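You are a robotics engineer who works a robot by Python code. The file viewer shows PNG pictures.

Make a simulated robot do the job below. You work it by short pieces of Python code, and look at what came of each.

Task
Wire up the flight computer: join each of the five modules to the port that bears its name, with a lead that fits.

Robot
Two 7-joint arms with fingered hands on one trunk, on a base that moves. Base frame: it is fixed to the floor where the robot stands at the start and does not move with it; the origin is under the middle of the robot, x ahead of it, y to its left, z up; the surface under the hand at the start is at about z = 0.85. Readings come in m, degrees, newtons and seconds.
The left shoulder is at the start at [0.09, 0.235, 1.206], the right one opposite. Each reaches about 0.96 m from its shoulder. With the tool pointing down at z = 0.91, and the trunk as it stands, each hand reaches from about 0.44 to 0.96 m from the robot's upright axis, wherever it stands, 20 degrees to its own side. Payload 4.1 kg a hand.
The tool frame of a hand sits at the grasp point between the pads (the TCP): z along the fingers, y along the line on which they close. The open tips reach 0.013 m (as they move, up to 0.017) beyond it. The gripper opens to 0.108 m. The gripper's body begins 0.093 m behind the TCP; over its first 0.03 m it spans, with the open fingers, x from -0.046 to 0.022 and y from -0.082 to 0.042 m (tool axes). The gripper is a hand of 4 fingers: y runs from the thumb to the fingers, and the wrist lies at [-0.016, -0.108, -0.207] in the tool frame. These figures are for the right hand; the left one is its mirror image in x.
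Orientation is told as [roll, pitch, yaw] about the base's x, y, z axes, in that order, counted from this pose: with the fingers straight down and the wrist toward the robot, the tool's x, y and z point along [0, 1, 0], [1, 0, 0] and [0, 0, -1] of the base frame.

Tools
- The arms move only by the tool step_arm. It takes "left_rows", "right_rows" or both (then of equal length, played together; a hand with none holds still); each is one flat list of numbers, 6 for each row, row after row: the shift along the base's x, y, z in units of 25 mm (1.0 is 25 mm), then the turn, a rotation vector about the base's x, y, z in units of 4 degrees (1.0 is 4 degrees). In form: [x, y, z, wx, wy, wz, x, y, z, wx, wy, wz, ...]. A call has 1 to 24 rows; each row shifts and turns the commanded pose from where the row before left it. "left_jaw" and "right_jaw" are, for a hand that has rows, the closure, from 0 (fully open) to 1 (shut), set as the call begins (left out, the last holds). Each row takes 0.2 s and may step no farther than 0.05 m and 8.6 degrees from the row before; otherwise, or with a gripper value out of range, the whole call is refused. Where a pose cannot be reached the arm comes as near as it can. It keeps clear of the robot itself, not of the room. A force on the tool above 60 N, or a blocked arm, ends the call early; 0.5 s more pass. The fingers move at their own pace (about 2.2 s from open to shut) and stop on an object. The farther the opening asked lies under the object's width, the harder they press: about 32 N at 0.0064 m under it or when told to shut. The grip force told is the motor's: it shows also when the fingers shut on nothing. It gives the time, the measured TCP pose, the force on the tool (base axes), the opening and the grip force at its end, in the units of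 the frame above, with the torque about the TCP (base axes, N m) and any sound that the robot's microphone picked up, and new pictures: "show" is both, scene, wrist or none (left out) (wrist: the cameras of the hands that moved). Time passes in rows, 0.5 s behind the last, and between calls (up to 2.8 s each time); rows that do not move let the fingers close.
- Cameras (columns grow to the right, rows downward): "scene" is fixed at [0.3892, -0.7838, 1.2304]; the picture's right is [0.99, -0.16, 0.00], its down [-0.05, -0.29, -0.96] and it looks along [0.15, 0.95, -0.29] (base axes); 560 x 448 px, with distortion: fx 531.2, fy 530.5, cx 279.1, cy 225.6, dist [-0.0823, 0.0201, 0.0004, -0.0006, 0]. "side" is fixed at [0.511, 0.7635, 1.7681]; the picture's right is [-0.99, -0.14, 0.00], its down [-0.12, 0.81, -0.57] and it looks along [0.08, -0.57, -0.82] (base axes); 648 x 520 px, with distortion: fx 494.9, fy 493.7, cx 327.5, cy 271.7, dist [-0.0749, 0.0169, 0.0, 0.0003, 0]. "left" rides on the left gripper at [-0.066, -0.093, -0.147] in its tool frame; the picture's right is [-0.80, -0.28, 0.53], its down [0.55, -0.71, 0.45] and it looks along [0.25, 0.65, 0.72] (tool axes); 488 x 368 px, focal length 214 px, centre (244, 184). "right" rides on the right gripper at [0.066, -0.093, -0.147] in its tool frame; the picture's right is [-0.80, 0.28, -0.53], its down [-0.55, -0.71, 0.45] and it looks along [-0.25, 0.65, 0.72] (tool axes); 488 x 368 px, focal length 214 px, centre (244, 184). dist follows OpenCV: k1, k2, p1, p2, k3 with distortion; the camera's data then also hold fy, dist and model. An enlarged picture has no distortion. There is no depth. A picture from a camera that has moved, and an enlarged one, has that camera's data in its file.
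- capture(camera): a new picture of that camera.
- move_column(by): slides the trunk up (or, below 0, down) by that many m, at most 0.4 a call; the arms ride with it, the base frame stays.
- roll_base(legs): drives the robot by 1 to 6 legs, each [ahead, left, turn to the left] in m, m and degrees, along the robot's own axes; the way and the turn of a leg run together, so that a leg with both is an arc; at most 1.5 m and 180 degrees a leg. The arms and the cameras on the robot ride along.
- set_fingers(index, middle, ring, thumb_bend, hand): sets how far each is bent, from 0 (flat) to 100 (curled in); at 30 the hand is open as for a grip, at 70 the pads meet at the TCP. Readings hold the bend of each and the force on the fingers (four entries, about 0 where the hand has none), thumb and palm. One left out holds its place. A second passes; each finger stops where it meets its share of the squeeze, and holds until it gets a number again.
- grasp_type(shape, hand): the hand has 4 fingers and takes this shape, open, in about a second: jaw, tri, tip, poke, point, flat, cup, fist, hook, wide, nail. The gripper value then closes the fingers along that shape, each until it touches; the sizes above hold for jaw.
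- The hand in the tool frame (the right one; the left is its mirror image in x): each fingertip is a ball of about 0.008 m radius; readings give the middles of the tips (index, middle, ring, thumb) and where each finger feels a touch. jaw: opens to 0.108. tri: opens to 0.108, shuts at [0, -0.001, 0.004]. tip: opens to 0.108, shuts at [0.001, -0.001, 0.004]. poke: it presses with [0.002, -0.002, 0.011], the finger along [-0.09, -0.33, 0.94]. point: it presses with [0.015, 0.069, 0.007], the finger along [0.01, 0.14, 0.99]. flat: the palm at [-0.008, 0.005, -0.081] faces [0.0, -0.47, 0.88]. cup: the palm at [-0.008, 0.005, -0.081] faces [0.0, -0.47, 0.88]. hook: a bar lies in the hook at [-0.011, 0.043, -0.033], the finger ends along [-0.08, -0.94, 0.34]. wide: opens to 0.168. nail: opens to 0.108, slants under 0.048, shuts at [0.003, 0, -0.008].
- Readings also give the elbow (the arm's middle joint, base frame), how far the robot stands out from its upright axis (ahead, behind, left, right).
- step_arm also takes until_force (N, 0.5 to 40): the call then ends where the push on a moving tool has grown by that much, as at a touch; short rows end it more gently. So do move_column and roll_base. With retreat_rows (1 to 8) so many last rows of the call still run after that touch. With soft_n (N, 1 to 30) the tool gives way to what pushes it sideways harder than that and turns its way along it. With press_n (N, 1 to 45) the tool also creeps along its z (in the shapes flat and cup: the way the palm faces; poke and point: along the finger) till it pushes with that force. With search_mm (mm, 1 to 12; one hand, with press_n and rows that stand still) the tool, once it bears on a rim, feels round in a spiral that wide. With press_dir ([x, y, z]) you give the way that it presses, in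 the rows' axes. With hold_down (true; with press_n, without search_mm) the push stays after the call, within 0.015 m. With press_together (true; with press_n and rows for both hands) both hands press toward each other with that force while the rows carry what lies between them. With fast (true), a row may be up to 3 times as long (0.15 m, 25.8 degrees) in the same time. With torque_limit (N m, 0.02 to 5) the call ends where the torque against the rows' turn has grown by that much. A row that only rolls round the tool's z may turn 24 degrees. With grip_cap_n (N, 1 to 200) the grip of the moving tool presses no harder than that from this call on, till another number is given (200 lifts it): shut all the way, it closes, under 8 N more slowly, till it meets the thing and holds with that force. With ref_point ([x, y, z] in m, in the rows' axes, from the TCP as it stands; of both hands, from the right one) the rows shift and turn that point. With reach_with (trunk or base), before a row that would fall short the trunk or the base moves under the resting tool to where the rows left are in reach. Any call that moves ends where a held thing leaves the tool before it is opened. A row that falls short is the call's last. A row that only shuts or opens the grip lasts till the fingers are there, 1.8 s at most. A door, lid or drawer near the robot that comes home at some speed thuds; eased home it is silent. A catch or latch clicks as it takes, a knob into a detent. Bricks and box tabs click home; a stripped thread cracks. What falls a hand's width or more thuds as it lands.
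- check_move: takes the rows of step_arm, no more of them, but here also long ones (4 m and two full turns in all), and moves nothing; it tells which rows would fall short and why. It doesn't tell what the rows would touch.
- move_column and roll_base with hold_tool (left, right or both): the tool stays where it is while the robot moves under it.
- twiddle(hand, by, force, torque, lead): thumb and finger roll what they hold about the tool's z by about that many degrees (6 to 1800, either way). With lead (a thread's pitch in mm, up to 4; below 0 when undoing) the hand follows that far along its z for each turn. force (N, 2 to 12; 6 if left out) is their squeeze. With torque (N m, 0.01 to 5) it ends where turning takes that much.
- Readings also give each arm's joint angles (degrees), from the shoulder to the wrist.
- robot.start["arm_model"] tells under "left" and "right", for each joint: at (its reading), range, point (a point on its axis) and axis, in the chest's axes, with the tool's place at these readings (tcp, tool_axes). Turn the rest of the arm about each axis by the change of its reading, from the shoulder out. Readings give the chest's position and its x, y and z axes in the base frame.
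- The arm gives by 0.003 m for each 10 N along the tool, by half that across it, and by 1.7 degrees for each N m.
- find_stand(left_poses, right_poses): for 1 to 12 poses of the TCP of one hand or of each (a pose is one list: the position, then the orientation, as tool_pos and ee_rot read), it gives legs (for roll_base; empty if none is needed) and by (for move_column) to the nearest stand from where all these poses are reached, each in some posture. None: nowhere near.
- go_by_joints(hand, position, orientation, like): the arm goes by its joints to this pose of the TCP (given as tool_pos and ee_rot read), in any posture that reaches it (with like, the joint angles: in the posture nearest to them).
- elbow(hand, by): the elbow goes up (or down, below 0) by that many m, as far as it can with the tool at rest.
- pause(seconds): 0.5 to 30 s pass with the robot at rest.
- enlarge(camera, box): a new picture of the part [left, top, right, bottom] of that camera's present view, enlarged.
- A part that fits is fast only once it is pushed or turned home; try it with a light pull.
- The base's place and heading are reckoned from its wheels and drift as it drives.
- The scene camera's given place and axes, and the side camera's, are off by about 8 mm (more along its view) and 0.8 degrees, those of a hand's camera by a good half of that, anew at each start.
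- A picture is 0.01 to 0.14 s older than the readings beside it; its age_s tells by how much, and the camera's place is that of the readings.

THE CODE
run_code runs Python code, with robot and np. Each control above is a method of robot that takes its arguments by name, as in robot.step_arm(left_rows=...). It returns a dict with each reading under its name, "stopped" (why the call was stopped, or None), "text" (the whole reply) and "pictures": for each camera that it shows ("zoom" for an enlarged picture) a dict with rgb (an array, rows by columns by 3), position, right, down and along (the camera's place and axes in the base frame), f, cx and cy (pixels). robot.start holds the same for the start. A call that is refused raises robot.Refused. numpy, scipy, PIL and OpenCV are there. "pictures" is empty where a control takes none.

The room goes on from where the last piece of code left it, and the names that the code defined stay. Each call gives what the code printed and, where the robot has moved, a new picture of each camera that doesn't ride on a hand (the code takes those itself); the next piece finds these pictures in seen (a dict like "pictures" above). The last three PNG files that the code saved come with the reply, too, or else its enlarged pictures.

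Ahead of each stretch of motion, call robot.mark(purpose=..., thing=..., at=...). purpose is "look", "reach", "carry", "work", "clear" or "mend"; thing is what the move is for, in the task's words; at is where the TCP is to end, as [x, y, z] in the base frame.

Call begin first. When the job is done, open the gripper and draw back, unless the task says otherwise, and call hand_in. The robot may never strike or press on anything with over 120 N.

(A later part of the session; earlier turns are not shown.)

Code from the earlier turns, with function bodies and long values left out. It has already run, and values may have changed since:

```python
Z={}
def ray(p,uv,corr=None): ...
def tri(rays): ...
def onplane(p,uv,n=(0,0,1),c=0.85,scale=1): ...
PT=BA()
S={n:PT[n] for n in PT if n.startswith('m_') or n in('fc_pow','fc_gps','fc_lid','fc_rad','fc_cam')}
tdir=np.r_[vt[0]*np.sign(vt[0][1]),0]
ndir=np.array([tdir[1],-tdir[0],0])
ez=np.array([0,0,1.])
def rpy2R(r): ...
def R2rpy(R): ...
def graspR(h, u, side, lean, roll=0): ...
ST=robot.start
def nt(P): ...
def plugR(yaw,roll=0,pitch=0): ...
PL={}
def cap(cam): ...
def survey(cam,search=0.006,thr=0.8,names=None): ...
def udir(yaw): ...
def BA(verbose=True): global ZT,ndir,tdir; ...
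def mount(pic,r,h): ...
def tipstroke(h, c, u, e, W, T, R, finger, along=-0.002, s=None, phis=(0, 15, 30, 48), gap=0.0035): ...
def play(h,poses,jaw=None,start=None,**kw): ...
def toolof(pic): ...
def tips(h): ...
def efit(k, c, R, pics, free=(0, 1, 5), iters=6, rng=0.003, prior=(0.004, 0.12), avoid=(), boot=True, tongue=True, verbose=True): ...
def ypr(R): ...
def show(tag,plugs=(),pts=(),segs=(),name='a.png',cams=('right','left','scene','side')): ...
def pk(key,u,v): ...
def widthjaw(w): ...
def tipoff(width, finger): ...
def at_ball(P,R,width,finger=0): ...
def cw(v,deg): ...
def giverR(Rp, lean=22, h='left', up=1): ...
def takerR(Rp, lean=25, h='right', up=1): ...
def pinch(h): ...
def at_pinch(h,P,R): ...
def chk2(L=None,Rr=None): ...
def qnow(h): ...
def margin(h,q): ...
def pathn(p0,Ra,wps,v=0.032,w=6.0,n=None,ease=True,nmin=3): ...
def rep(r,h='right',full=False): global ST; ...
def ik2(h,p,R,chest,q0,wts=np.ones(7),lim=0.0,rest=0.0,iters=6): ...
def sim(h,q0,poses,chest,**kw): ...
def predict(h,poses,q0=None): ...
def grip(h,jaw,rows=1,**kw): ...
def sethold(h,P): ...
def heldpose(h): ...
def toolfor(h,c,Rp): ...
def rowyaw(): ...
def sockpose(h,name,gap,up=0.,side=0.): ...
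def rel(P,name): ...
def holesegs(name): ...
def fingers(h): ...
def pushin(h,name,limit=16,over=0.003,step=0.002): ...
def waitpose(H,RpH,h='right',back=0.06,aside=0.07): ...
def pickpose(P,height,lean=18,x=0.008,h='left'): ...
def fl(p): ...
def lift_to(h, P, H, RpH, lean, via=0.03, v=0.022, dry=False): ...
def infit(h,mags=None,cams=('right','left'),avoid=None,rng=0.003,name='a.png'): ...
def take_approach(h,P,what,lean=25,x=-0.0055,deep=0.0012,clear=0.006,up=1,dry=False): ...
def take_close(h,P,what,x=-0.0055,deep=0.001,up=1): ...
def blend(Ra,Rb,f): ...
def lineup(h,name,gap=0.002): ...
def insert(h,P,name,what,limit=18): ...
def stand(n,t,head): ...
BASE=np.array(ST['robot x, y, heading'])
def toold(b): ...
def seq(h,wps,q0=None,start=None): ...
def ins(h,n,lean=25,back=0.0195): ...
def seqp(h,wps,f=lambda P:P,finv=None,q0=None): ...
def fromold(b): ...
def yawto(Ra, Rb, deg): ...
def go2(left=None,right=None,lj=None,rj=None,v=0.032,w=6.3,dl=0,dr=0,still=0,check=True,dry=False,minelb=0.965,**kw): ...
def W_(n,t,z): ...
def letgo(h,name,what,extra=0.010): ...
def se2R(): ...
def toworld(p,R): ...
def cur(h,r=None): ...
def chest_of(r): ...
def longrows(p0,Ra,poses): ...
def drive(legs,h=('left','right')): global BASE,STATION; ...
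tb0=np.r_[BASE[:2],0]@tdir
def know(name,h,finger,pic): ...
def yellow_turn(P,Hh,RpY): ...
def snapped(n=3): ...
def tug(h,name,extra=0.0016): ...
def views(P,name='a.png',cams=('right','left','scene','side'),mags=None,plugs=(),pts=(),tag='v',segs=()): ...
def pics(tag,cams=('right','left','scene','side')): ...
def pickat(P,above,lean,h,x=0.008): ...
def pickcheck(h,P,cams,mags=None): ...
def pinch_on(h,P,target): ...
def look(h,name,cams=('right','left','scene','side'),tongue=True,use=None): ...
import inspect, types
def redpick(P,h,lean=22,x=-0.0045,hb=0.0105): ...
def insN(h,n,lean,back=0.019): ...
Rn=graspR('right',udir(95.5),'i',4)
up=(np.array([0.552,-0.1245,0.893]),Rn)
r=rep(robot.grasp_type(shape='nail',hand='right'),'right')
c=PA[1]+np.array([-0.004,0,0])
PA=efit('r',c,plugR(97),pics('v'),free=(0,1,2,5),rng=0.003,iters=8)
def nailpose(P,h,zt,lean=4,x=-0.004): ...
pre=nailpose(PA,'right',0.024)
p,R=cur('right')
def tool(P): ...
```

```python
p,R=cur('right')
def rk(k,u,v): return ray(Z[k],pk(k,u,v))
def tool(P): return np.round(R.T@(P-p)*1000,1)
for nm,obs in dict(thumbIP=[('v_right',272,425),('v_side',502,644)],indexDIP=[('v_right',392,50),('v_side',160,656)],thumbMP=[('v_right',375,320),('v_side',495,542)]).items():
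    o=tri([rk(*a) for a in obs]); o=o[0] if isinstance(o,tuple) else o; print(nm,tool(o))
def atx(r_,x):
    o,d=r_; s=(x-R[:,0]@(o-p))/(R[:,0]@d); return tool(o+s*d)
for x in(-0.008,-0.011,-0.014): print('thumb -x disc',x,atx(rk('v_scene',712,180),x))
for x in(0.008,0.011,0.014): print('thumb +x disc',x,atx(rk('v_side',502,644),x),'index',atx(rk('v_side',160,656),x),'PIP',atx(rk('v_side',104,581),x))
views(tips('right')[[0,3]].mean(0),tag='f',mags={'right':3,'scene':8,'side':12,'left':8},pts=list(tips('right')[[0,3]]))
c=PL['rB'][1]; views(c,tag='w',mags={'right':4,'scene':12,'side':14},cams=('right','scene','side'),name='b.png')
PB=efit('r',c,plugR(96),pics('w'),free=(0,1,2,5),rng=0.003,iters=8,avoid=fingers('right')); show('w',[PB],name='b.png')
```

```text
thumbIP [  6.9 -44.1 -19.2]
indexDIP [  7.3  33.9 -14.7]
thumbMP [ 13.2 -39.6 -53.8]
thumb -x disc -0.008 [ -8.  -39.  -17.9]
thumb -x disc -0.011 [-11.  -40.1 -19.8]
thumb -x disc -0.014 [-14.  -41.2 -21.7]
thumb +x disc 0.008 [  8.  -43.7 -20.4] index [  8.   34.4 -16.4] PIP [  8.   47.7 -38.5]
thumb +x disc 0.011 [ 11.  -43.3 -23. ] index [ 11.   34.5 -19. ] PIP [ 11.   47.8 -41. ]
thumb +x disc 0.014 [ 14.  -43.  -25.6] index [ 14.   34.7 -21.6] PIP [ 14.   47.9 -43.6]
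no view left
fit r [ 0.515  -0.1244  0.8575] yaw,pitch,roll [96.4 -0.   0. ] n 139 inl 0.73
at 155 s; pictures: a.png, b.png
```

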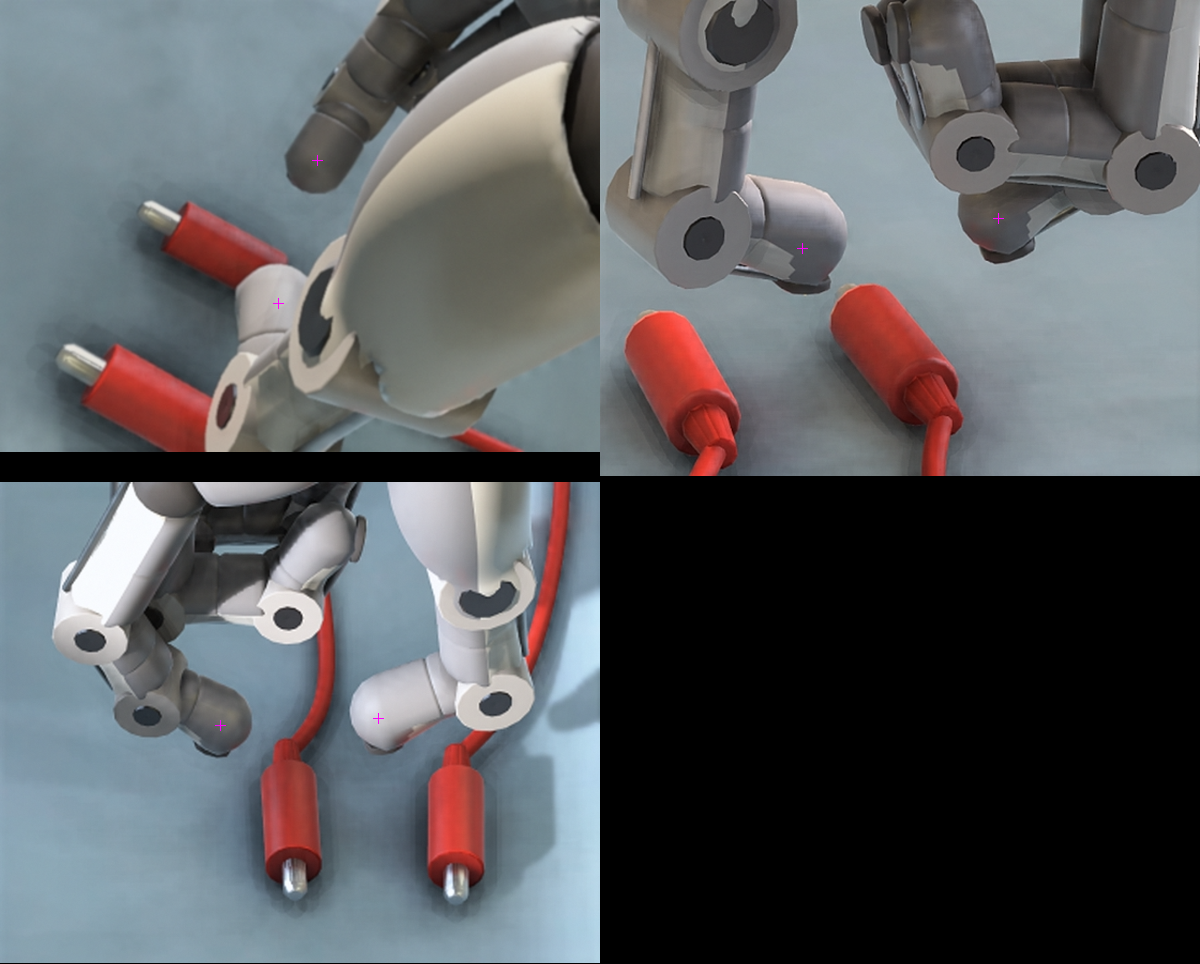

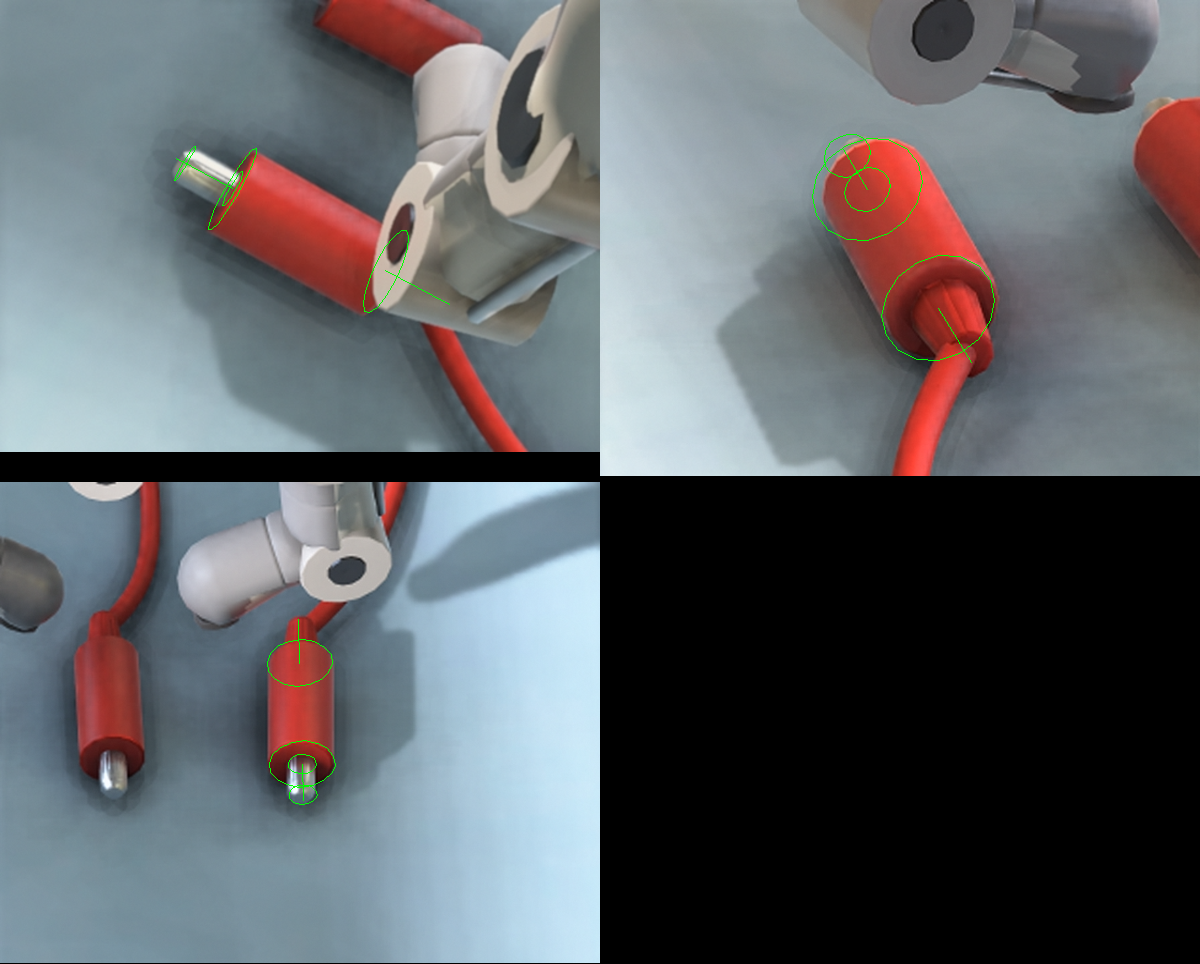

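```python
e=-PA[2][:,1]  # away from the neighbour
w1=nailpose(PA,'right',0.0065); w1=(w1[0]+e*0.003,w1[1])
w2=nailpose(PA,'right',0.0035); w2=(w2[0]+e*0.013,w2[1])
robot.mark(purpose='reach',thing='red lead, first plug',at=fl(w2[0]))
go2(right=[w1,w2],v=[0.006,0.004])
c=PA[1]+e*0.009
views(c,tag='v',mags={'right':4,'scene':11,'side':14},cams=('right','scene','side'))
PA2=efit('r',c,PA[2],pics('v'),free=(0,1,2,5),rng=0.003,iters=8,avoid=fingers('right')); show('v',[PA2],pts=list(tips('right')[[0,3]]))
print(np.round((tips('right')[[0,3]]-PA2[1])@PA2[2]*1000,1))
```

```text
predict right 8 [  76.   56.  -89.  128. -142.   74.  -78.] elb 1.199 err 0.0 margin 13
t 156.8 right pos [ 0.5678 -0.1231  0.8547] rot [4.0, 0.3, 8.1] F [-0.1, 0.4, -0.2] T [0.02, 0.0, -0.02] w 0.0205 grip 0.0 ff 0.0 0.1 elb z 1.2011
   err right [ 0.9 -0.2  0.8] deg [ 0.23  0.12 -0.  ] q [75.5, 56.6, -88.4, 128.8, -141.9, 73.8, -77.6]
fit r [ 0.5595 -0.1196  0.8572] yaw,pitch,roll [97.9 -0.   0. ] n 103 inl 0.85
[[ -5.7 -25.1   4.8]
 [ -8.1  11.8   6.5]]
at 157 s; pictures: scene, side, a.png
```

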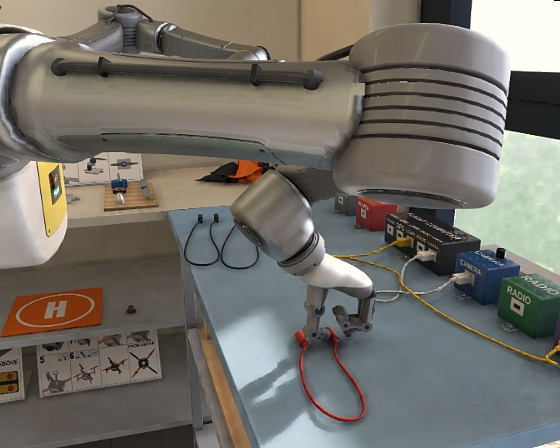

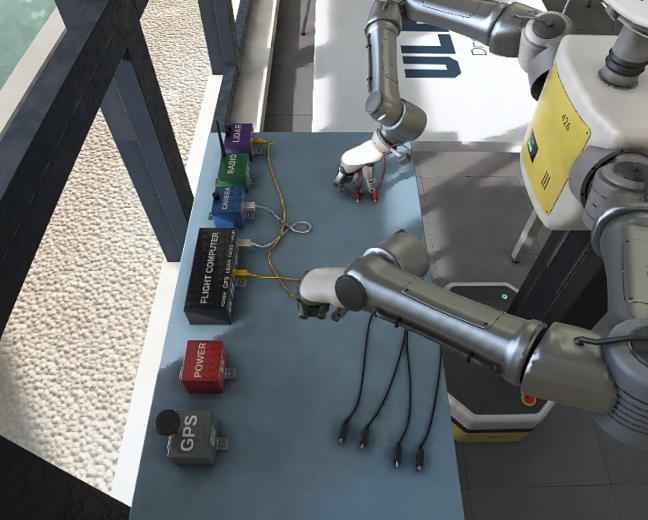

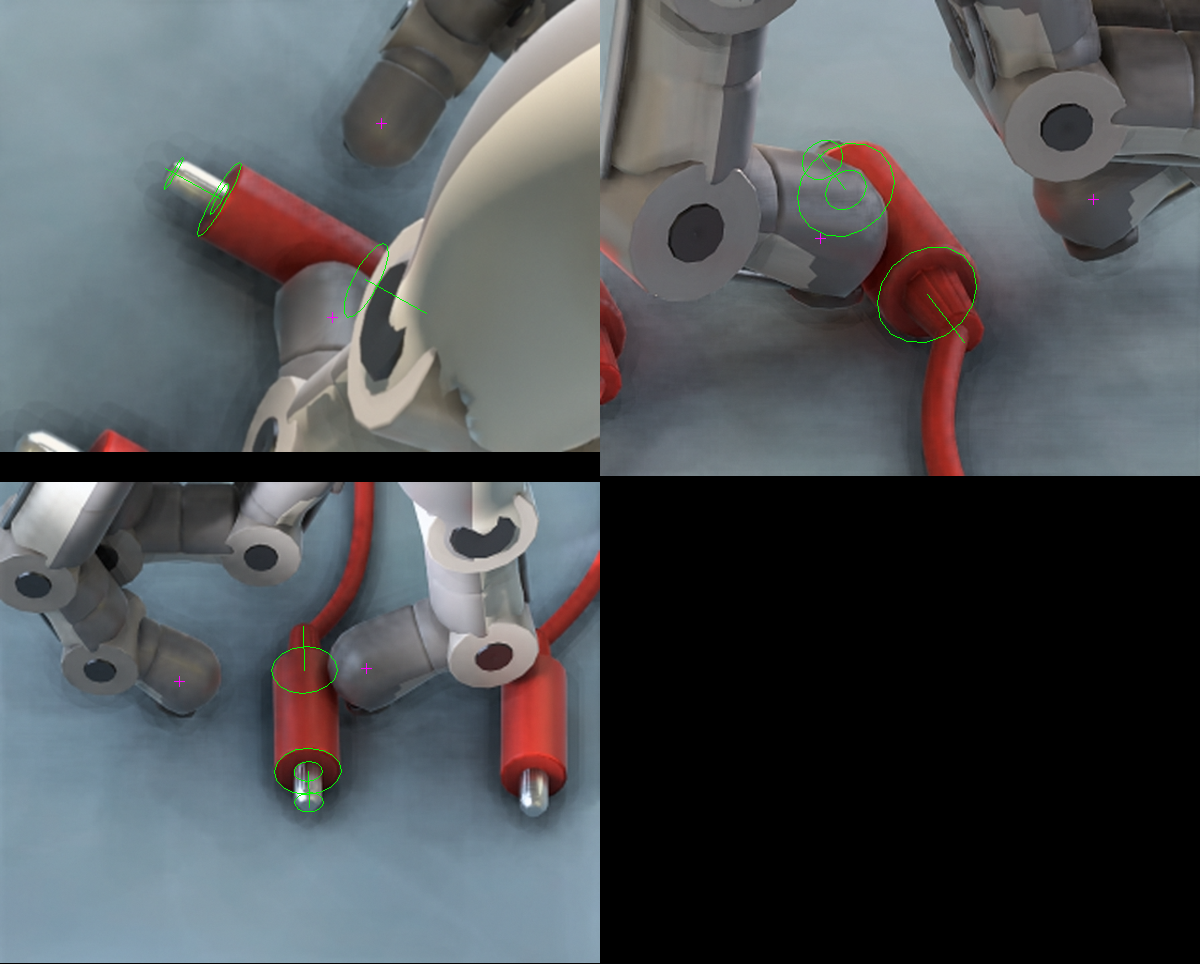

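```python
d=se2R().T@PA2[2][:,0]*0.0012
r=rep(robot.step_arm(right_rows=list(d/0.025)+[0,0,0]+[0.]*18,press_n=3),'right')
print(np.round((tips('right')[[0,3]]-PA2[1])@PA2[2]*1000,1))
if r['right_contact_force'][2]>1.5 or r['right_mean force'][2]>1.5:
    r=rep(robot.step_arm(right_rows=[0.]*6*5,right_jaw=1.0,grip_cap_n=5,press_n=3),'right'); print(r['right_fingertips'])
c=PA2[1]+e*0.004
views(c,tag='v',mags={'right':4,'scene':13,'side':16},cams=('right','scene','side'))
PA3=efit('r',c,PA2[2],pics('v'),free=(0,1,2,3,5),rng=0.003,iters=8,avoid=fingers('right')); show('v',[PA3],pts=list(tips('right')[[0,3]]))
print(np.round((tips('right')[[0,3]]-PA3[1])@PA3[2]*1000,1))
```

```text
t 157.9 right pos [ 0.567  -0.1217  0.8524] rot [4.0, 0.3, 8.1] F [0.2, 0.4, 0.3] T [0.01, -0.02, -0.03] w 0.0205 grip 0.0 ff 0.0 0.0 elb z 1.1969
    left_mean force : [-0.01, -0.2, 0.03]
    right_mean force : [-0.49, -0.37, 0.28]
[[ -4.  -25.6   0.4]
 [ -6.4  11.3   2.1]]
fit r [ 0.5613 -0.1192  0.8574] yaw,pitch,roll [95.9 -0.7  0. ] n 104 inl 0.92
[[ -3.3 -23.9   0.2]
 [ -7.1  12.9   1.9]]
at 158 s; pictures: scene, side, a.png
```

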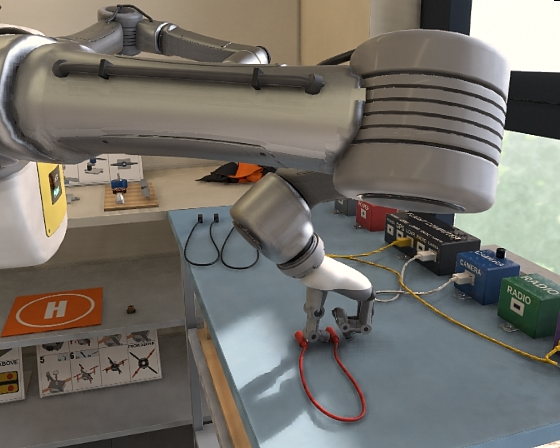

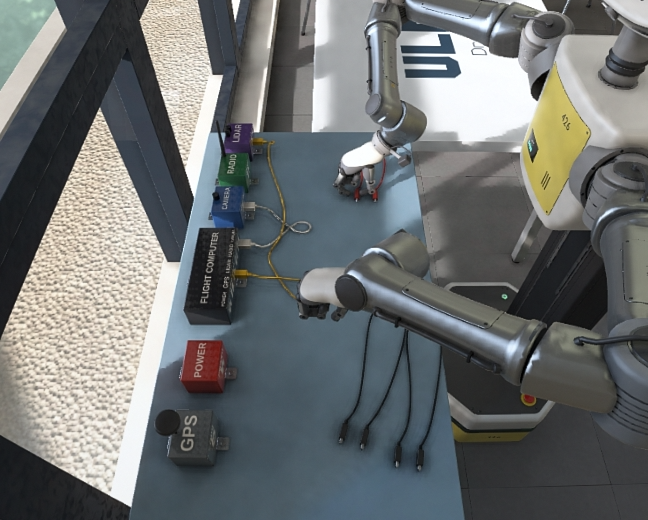

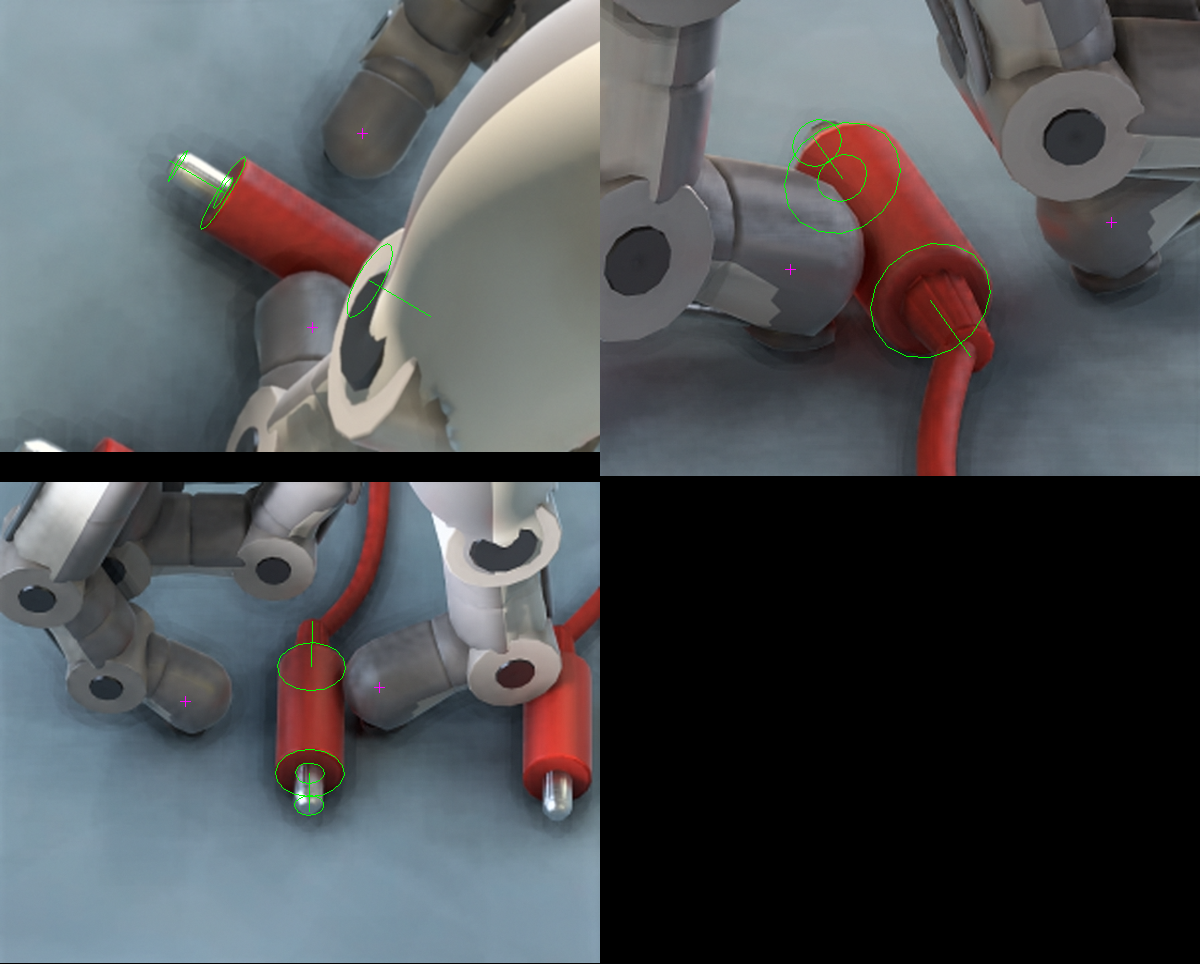

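```python
r=rep(robot.step_arm(right_rows=[0.]*6*7,right_jaw=1.0,grip_cap_n=5,press_n=3),'right'); print(r['right_fingertips'])
c=PA3[1]+e*0.004
views(c,tag='v',mags={'right':4,'scene':13,'side':16},cams=('right','scene','side'))
PA4=efit('r',c,PA3[2],pics('v'),free=(0,1,2,3,5),rng=0.003,iters=8,avoid=fingers('right')); show('v',[PA4],pts=list(tips('right')[[0,3]]))
print(np.round((tips('right')[[0,3]]-PA4[1])@PA4[2]*1000,1))
```

```text
t 160.7 right pos [ 0.5667 -0.1224  0.8512] rot [4.2, 0.2, 8.1] F [0.3, -0.3, 3.0] T [0.01, -0.04, 0.0] w 0.0083 grip 4.6 ff 5.1 5.0 elb z 1.1979
    left_mean force : [-0.11, -0.22, -0.09]
    right_mean force : [-0.05, -0.42, 3.28]
    right_touch : [[0.0028, 0.007, -0.0058], None, None, [0.0005, -0.0048, -0.0075]]
[[0.0026, 0.0132, -0.0085], [-0.0092, -0.0026, -0.0609], [-0.0264, -0.0062, -0.0685], [0.0018, -0.0116, -0.0094]]
fit r [ 0.5666 -0.118   0.8573] yaw,pitch,roll [95.6  0.9 -0.1] n 75 inl 0.96
[[ -3.5 -13.    2.6]
 [ -5.4  11.7   3.6]]
at 161 s; pictures: scene, side, a.png
```

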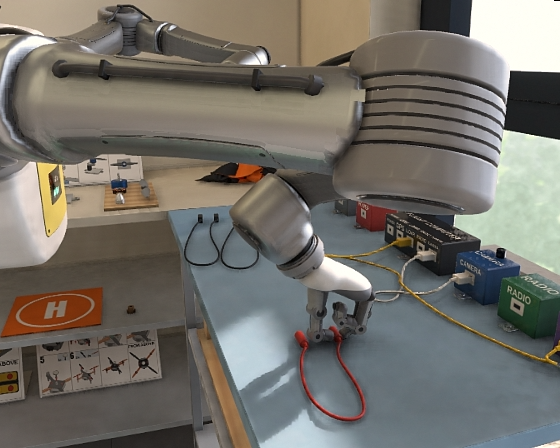

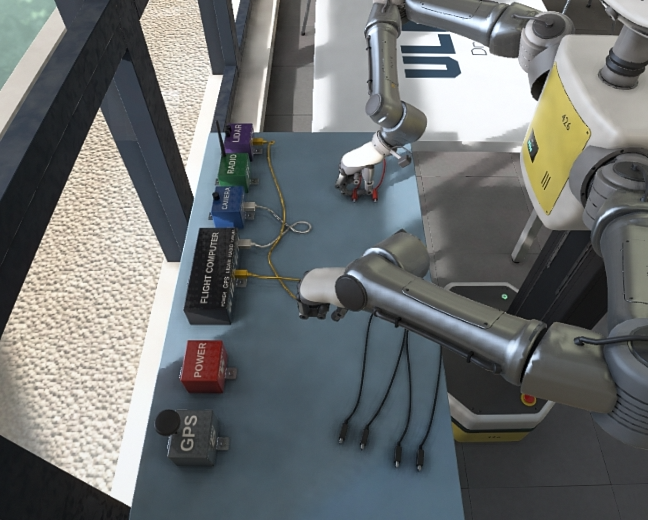

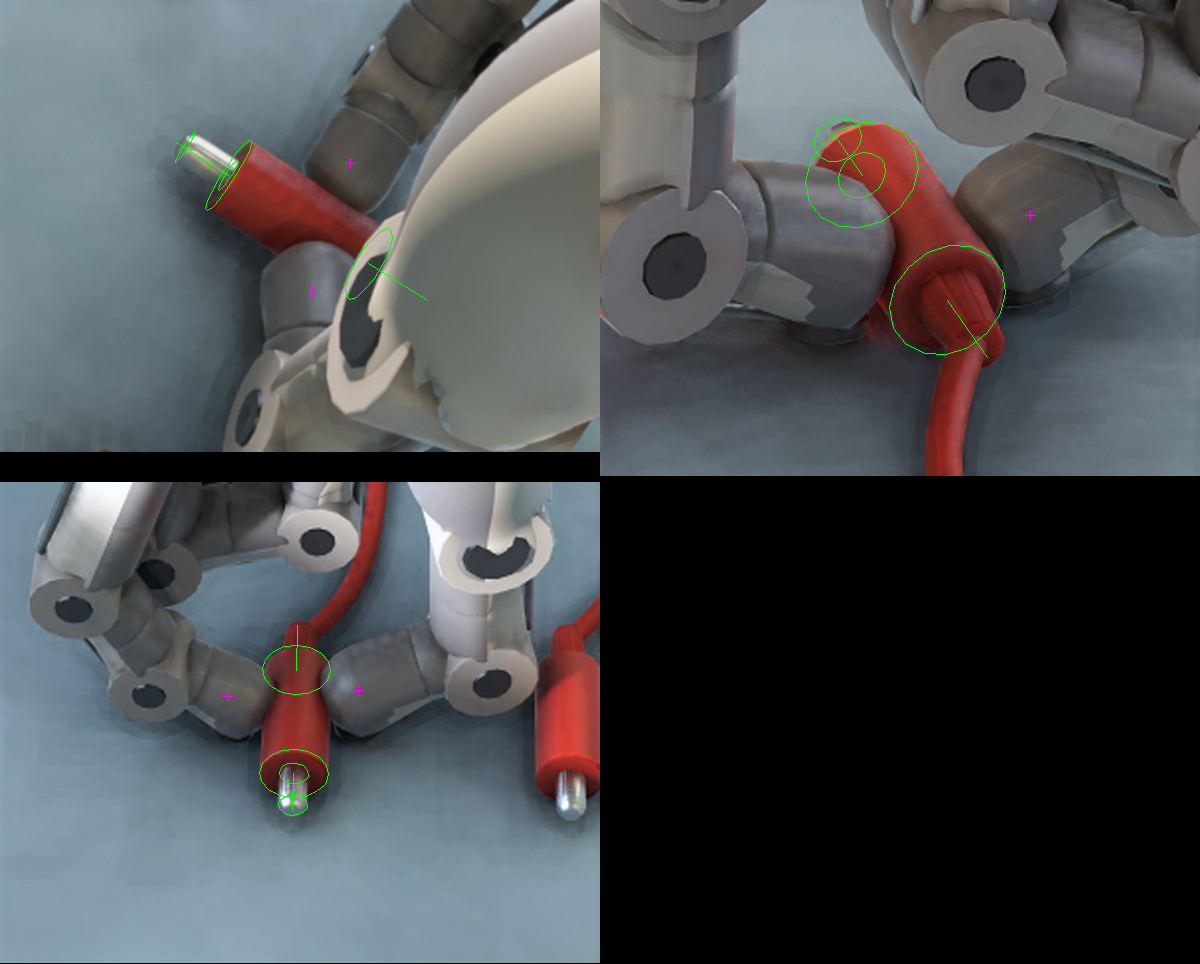

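```python
robot.mark(purpose='carry',thing='red lead, first plug, to the flight computer\'s POWER port',at=fl(S['fc_pow']-0.035*ndir))
sethold('right',PA4)
r=rep(robot.step_arm(right_rows=[0,0,0,0,0,0]*2+[0,0,0.1,0,0,0]*3+[0.]*6,right_jaw=1.0,grip_cap_n=14),'right'); print(r['right_fingertips'])
PA5=infit('right',mags={'right':4,'scene':13,'side':16},cams=('right','scene','side'))
```

```text
held right [ 6.5  0.4 -5.6] [87.6 -3.3 -0.4]
t 162.4 right pos [ 0.5688 -0.1214  0.8576] rot [4.1, 0.2, 8.2] F [-0.2, 0.7, 0.9] T [0.0, 0.0, -0.01] w 0.0068 grip 14.0 ff 11.0 10.9 elb z 1.2004
    right_touch : [[0.0028, 0.0071, -0.0056], None, None, [0.001, -0.0042, -0.0072]]
[[0.0031, 0.0115, -0.0081], [-0.0092, -0.0023, -0.0629], [-0.0268, -0.0054, -0.0711], [0.0019, -0.0114, -0.0094]]
fit r [ 0.5676 -0.1179  0.8633] yaw,pitch,roll [95.1 -0.1 -0.2] n 68 inl 0.81
right balls in plug frame [[-3.1, -11.8, 2.6], [-5.6, 11.0, 3.9]]
held right [ 6.6 -0.1 -5.2] [87.  -4.3 -0.4]
at 162 s; pictures: scene, side, a.png
```

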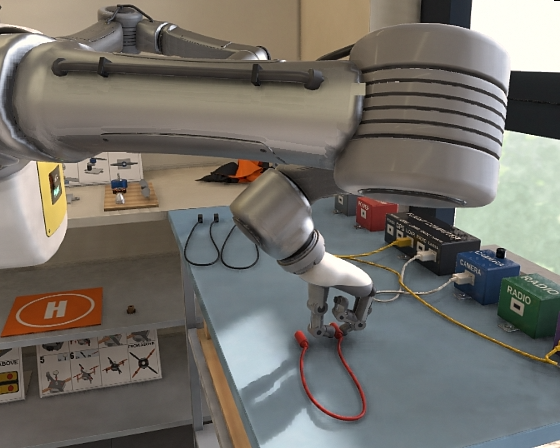

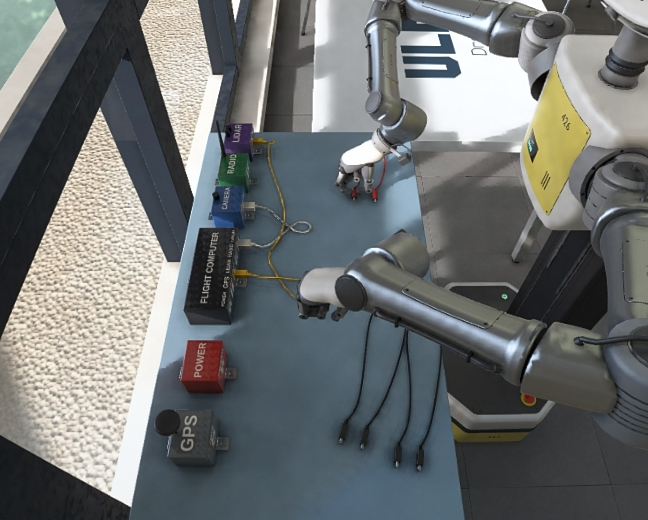

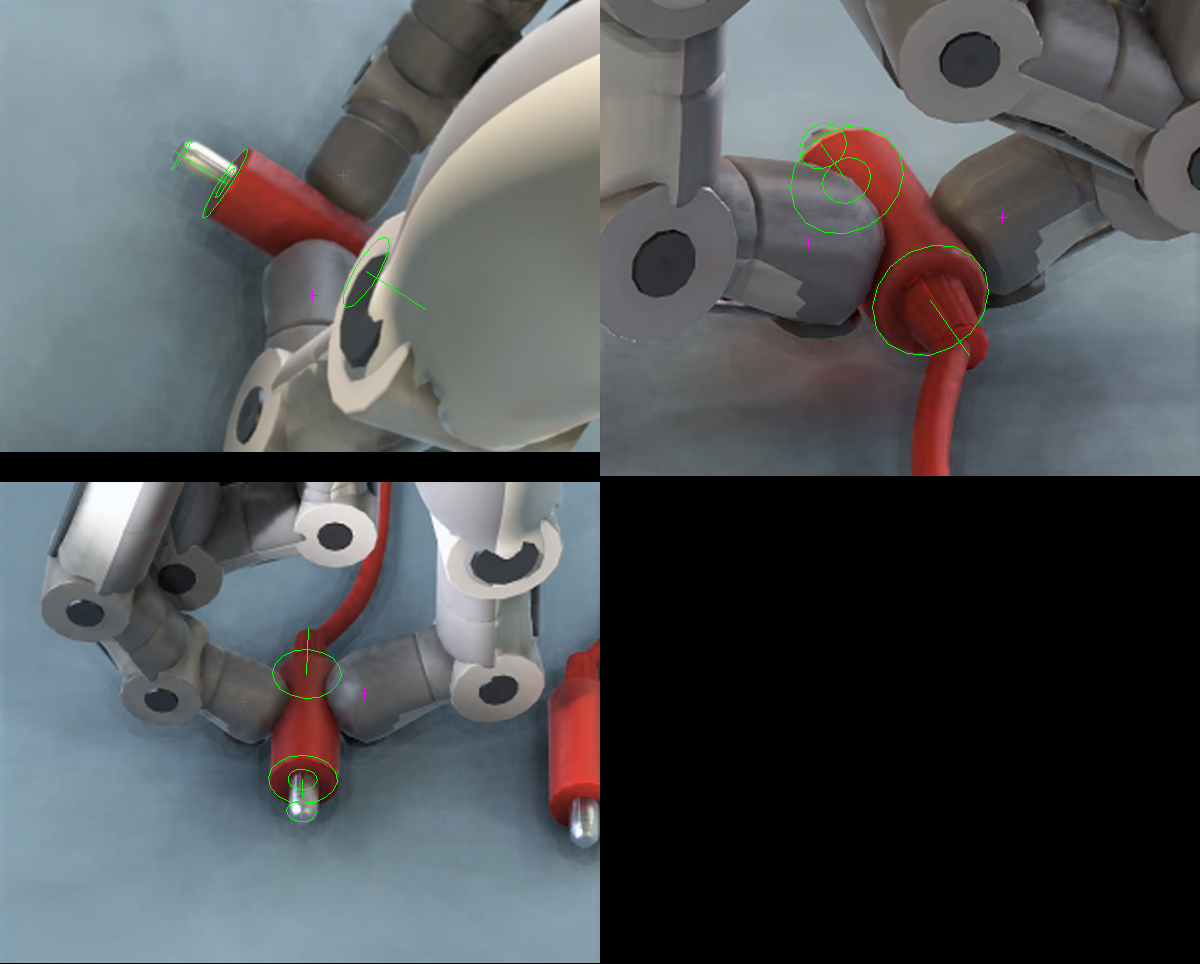

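```python
TB=0.195
f=toold(stand(0.05,TB,8.5)); finv=fromold(stand(0.05,TB,8.5))
p,R=cur('right')
far=sockpose('right','fc_pow',0.085,up=0.045); carry=f(far)
Yf=yawto(R,carry[1],-87)
Rw=[(p+0.035*ez+0.005*ndir,Yf(0.05)),carry]
_=go2(right=Rw,v=[0.015,0.028],dry=True)
print(nt(carry[0]))
print(chk2(Rr=[(p+0.04*ez,R),carry,f(sockpose('right','fc_pow',0.02)),f(sockpose('right','fc_pow',-0.016))]))
for yw in(-100,-120,-140):
    Pg=('r',W_(0.57,-0.115,0.8575),plugR(yw)); g=nailpose(Pg,'left',0.0)
    g2=f(g); print(yw,R2rpy(g[1]),chk2(L=[(g2[0]+0.08*ez,g2[1]),g2],Rr=[f((W_(0.55,-0.33,1.05),rpy2R([10,20,0])))]*2))
    seqp('left',[('pre',(g[0]+0.08*ez,g[1])),('pick',g)],f,finv)
```

```text
predict right 18 [  84.   21.  -75.   65. -117.  114.  -36.] elb 1.184 err 0.0 margin 1
[ 0.702 -0.123  0.925]
every row is in reach
-100 [ -4.   0. -10.] every row is in reach
    l pre: q[98, 0, -82, 70, -121, 67, -98] e0/0 elb [0.491 0.275 1.226] min 1.23
    l pick: q[92, -4, -87, 66, -126, 62, -96] e0/0 elb [0.484 0.265 1.178] min 1.18
-120 [ -4.   0. -30.] every row is in reach
    l pre: q[96, 4, -83, 71, -114, 54, -121] e0/0 elb [0.502 0.302 1.222] min 1.22
    l pick: q[90, 0, -88, 67, -120, 49, -119] e0/0 elb [0.496 0.292 1.174] min 1.17
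-140 [ -4.   0. -50.] every row is in reach
    l pre: q[93, 6, -84, 66, -98, 44, -154] e0/0 elb [0.507 0.319 1.207] min 1.21
    l pick: q[87, 2, -88, 61, -102, 38, -154] e0/0 elb [0.5   0.31  1.158] min 1.16
at 162 s; pictures: scene, side
```

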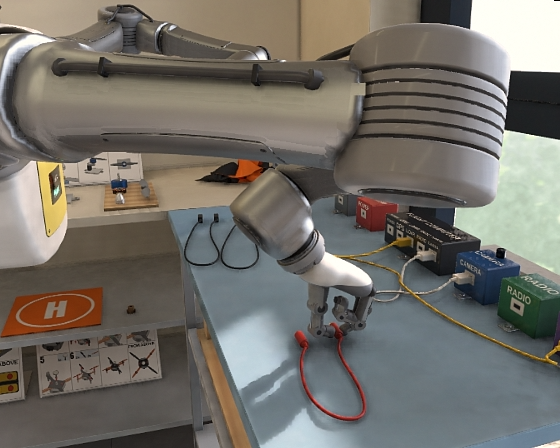

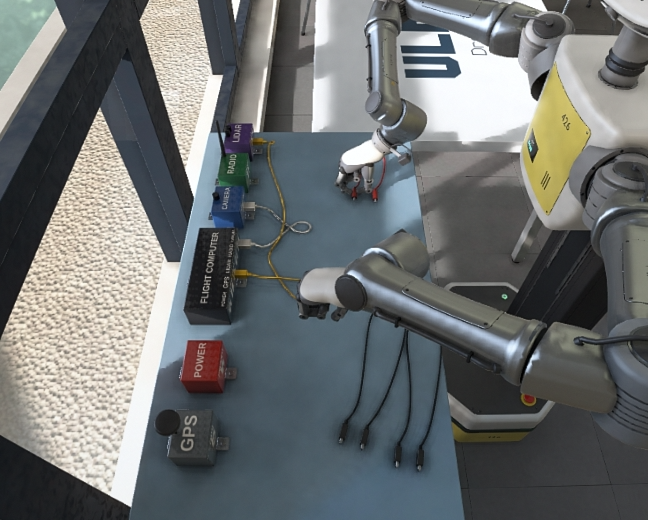

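```python
pc=cap('scene'); print('poster foot',nt(onplane(pc,(142,184),c=0.85)))
robot.mark(purpose='carry',thing='red lead, first plug, to the flight computer\'s POWER port',at=fl(far[0]))
r=go2(right=Rw,v=[0.015,0.028])
assert r['right_width']>0.0055 and not r['stopped']
print(r['right_fingertips'])
r=drive([[-0.001,TB-tb0,0]]); tb0=np.r_[BASE[:2],0]@tdir
PI=infit('right',mags={'right':4,'scene':12,'side':14,'left':8},cams=('right','scene','side'))
```

```text
poster foot [0.325 0.959 0.85 ]
   predict right 18 [  84.   21.  -75.   65. -117.  114.  -36.] elb 1.184 err 0.0 margin 1
t 166.5 right pos [ 0.7083 -0.0153  0.9253] rot [3.8, 0.4, -78.2] F [0.1, 0.2, 0.2] T [-0.01, 0.02, 0.03] w 0.0065 grip 14.0 ff 11.4 11.1 elb z 1.2501
    right_touch : [[0.0028, 0.0064, -0.0075], None, None, [0.0009, -0.0049, -0.0074]]
   err right [-3.8 -0.7  1.5] deg [-0.2   0.33 -0.02] q [95.2, 22.2, -95.2, 65.6, -97.5, 102.0, -31.5]
[[0.0031, 0.0115, -0.0081], [-0.0092, -0.0023, -0.0629], [-0.0268, -0.0054, -0.0711], [0.0022, -0.01, -0.0088]]
t 169.1 left pos [0.5284 0.6023 1.009 ] rot [0.2, -0.1, -7.3] F [0.1, 0.1, -0.2] T [0.01, -0.01, -0.01] w 0.0248 grip 0.1 ff 0.0 0.0 elb z 1.3147
t 169.1 right pos [0.6673 0.2612 0.9254] rot [3.8, 0.4, -78.2] F [0.6, 0.0, -0.7] T [-0.02, 0.0, 0.01] w 0.0065 grip 13.9 ff 11.2 11.1 elb z 1.248
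    right_touch : [[0.0032, 0.007, -0.0073], None, None, [0.0012, -0.005, -0.006]]
[0.0208, 0.204, 9.6]
left survey fc_pow:0.98 m_gps:0.94 m_pow:0.96 t_gps:0.97 t_pow:0.95 t_p1:0.96
right survey fc_gps:0.92 fc_pow:0.96 t_rad:0.94 t_f1:0.94 t_f2:0.95 t_p1:0.96 t_p3:0.94 t_p5:0.94
BA ZS [0.8534 0.8856 0.9156] sdz 0.0003 rms 0.38 row 8.48 fc_lid [0.7975 0.1842 0.8857]
se2 [-2.0791 -0.7522 -0.5132]
base [0.05  0.198 0.   ] 9.0868047856618
fit r [0.6737 0.2548 0.9309] yaw,pitch,roll [ 9.3 -0.4  0. ] n 50 inl 0.88
right balls in plug frame [[-3.1, -11.0, 2.9], [-4.8, 10.4, 3.6]]
held right [ 6.4  0.6 -4.9] [88.  -4.4 -0.3]
at 169 s; pictures: scene, side, a.png
```

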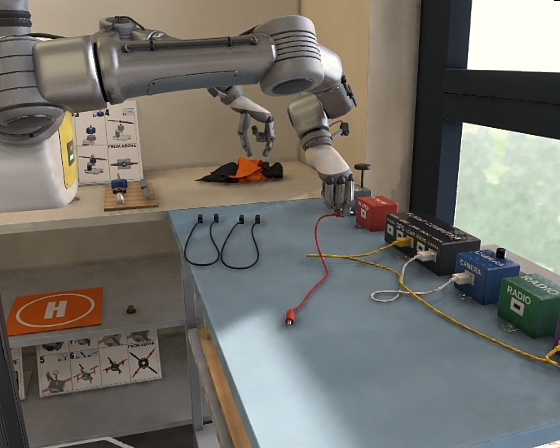

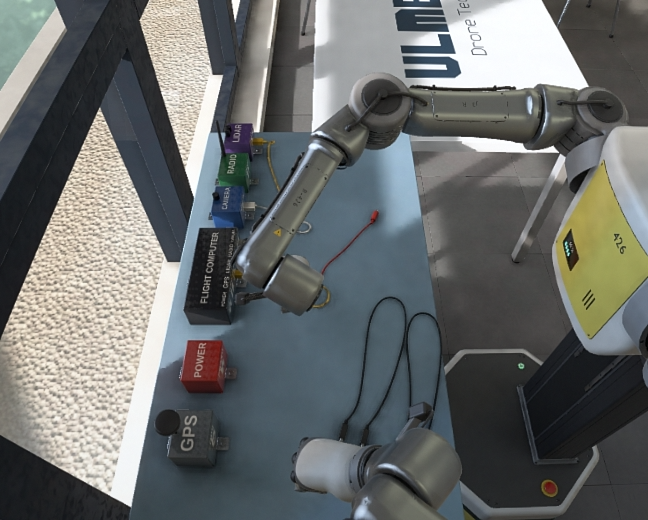

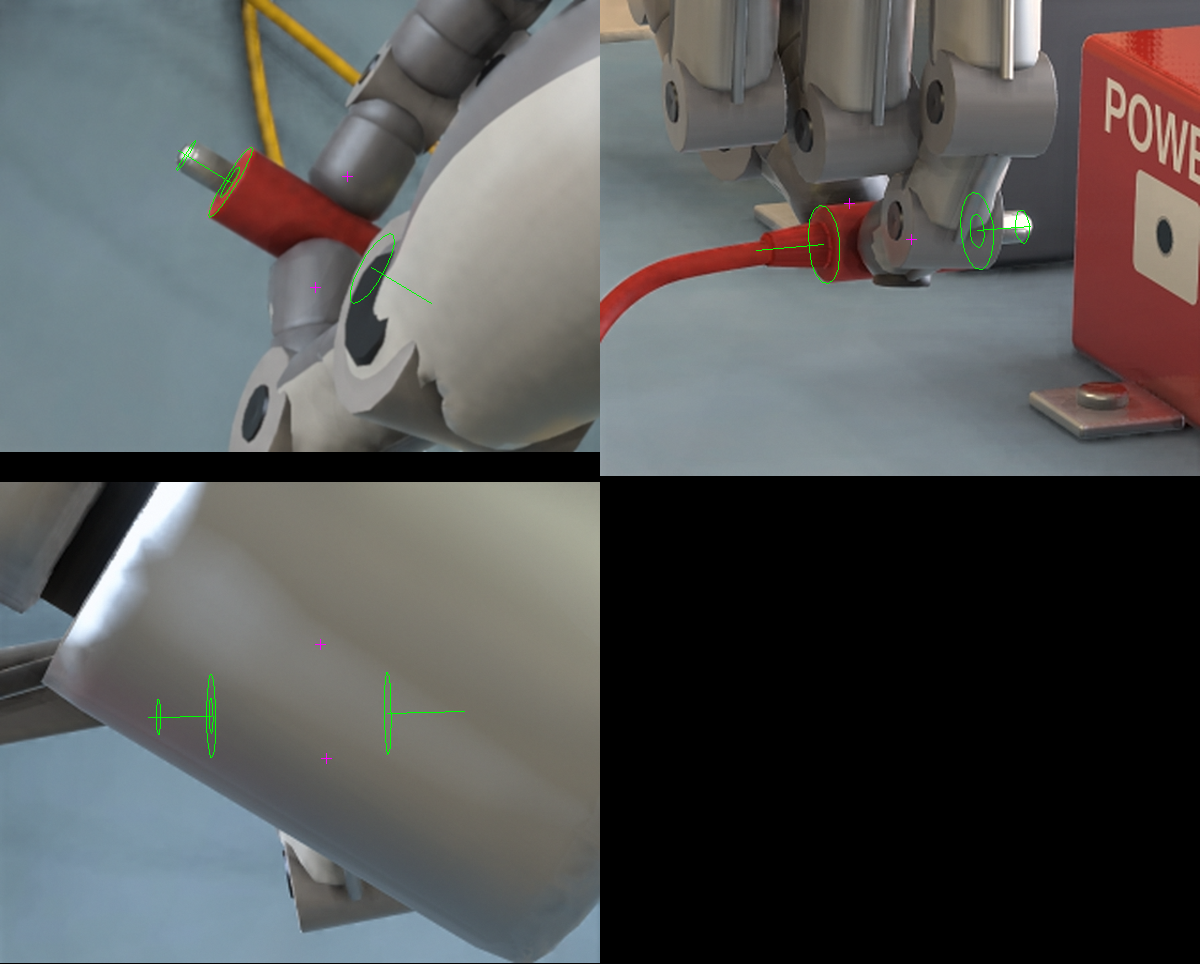

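```python
p,R=cur('right')
def aty(r_,y):
    o,d=r_; s=(y-R[:,1]@(o-p))/(R[:,1]@d); Q=o+s*d; return tool(Q),np.round((Q-PI[1])@PI[2]*1000,1)
for y in(0.041,0.044,0.047):
    print(y,'PIP -x',aty(rk('h_scene',935,103),y),'+x',aty(rk('h_scene',1047,100),y),'bottom',aty(rk('h_scene',1047,152),y)[1])
print('DIP',aty(rk('h_scene',897,220),0.029),aty(rk('h_scene',992,220),0.029))
for n in('t_p1','t_p3','t_p5','fc_pow','fc_s','t_pow','m_pow'): print(n,nt(PT[n]))
views(S['fc_pow']+0.012*ez,tag='j',mags={'right':5,'scene':11,'left':8,'side':10},segs=holesegs('fc_pow')+[(S['fc_pow']+0.03*ez-0.05*tdir,S['fc_pow']+0.03*ez+0.03*tdir)])
```

```text
0.041 PIP -x (array([ -6.1,  41. , -40.3]), array([-13.7, -41. ,  34.2])) +x (array([ 13.5,  41. , -37.6]), array([  6. , -40.3,  33. ])) bottom [  6.4 -40.3  24.4]
0.044 PIP -x (array([ -7.5,  44. , -41.3]), array([-15.2, -44.1,  35.1])) +x (array([ 12. ,  44. , -38.6]), array([  4.5, -43.4,  33.9])) bottom [  4.9 -43.4  25.3]
0.047 PIP -x (array([ -9. ,  47. , -42.3]), array([-16.6, -47.1,  35.9])) +x (array([ 10.5,  47. , -39.6]), array([  3. , -46.5,  34.7])) bottom [  3.4 -46.4  26.2]
DIP (array([ -7.7,  29. , -18. ]), array([-14. , -29. ,  11.9])) (array([  9.1,  29. , -15.2]), array([  2.9, -28.4,  10.3]))
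t_p1 [0.825 0.149 0.916]
t_p3 [0.825 0.065 0.916]
t_p5 [ 0.825 -0.019  0.916]
fc_pow [0.816 0.148 0.886]
fc_s [0.804 0.064 0.856]
t_pow [0.854 0.285 0.916]
m_pow [0.816 0.284 0.886]
at 169 s; pictures: a.png
```

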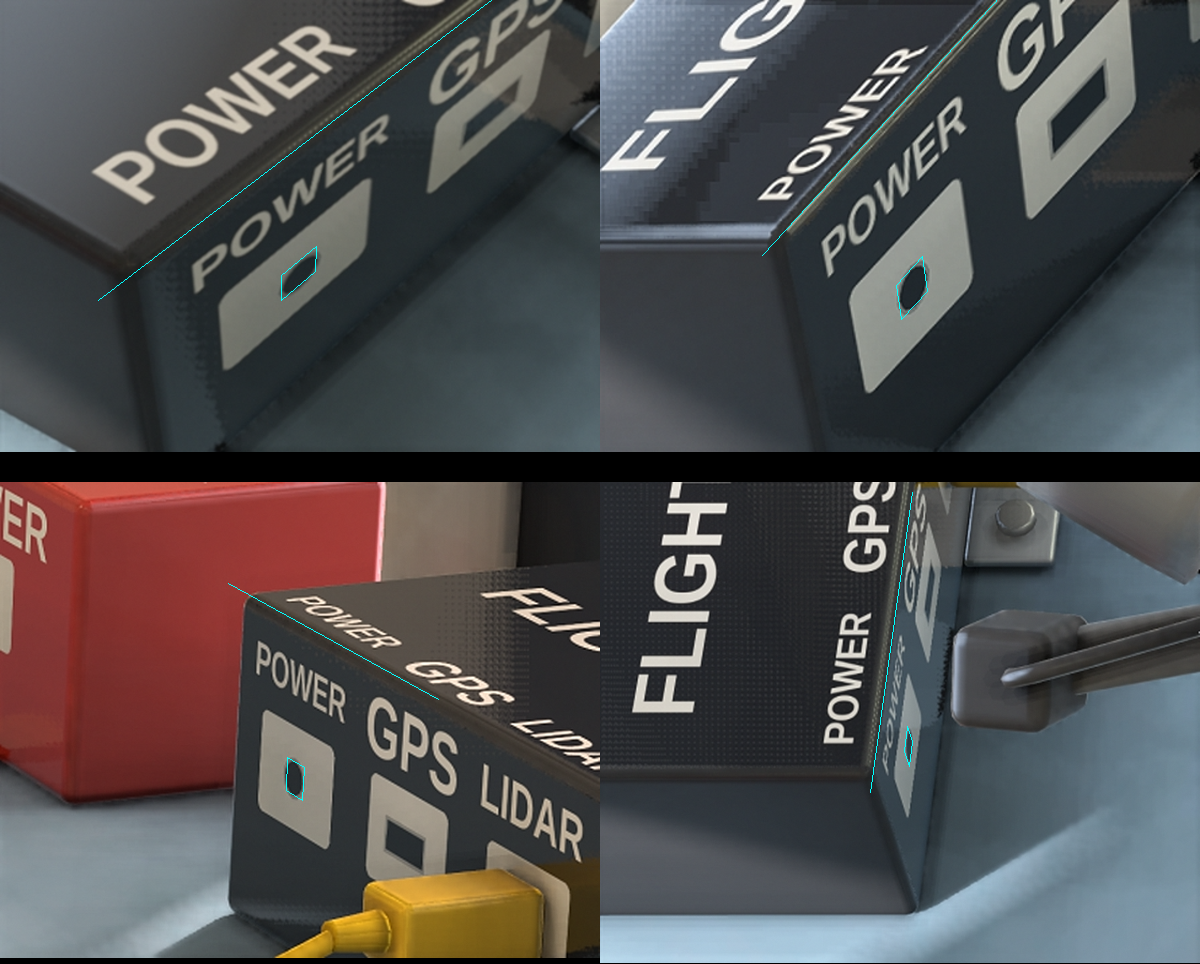

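```python
tg=sockpose('right','fc_pow',0.007)
robot.mark(purpose='carry',thing='red lead, first plug, to the flight computer\'s POWER port',at=fl(tg[0]))
go2(right=[sockpose('right','fc_pow',0.035,up=0.012),tg],v=[0.02,0.011])
PI=look('right','fc_pow',cams=('right','left','scene'))
```

```text
predict right 8 [  91.   11.  -97.   35. -101.   96.  -49.] elb 1.193 err 0.0 margin 14
t 172.0 right pos [0.747  0.2703 0.8813] rot [4.4, 0.3, -78.9] F [-0.7, 0.7, 0.3] T [0.03, -0.02, -0.04] w 0.0066 grip 14.1 ff 11.4 11.2 elb z 1.2011
    right_touch : [[0.0027, 0.0071, -0.0065], None, None, [0.0008, -0.004, -0.0064]]
   err right [-1.4 -0.9  1.4] deg [-0.07 -0.    0.24] q [90.9, 12.2, -97.2, 37.7, -101.3, 95.9, -47.3]
fit r [0.7538 0.2625 0.8865] yaw,pitch,roll [ 6.4 -0.7 -0.1] n 59 inl 0.86
tip rel fc_pow n -8.2 t -0.9 z 0.6 mm yaw,pitch,roll [-2.1 -0.7 -0.1]
at 172 s; pictures: scene, side, b.png, a.png
```

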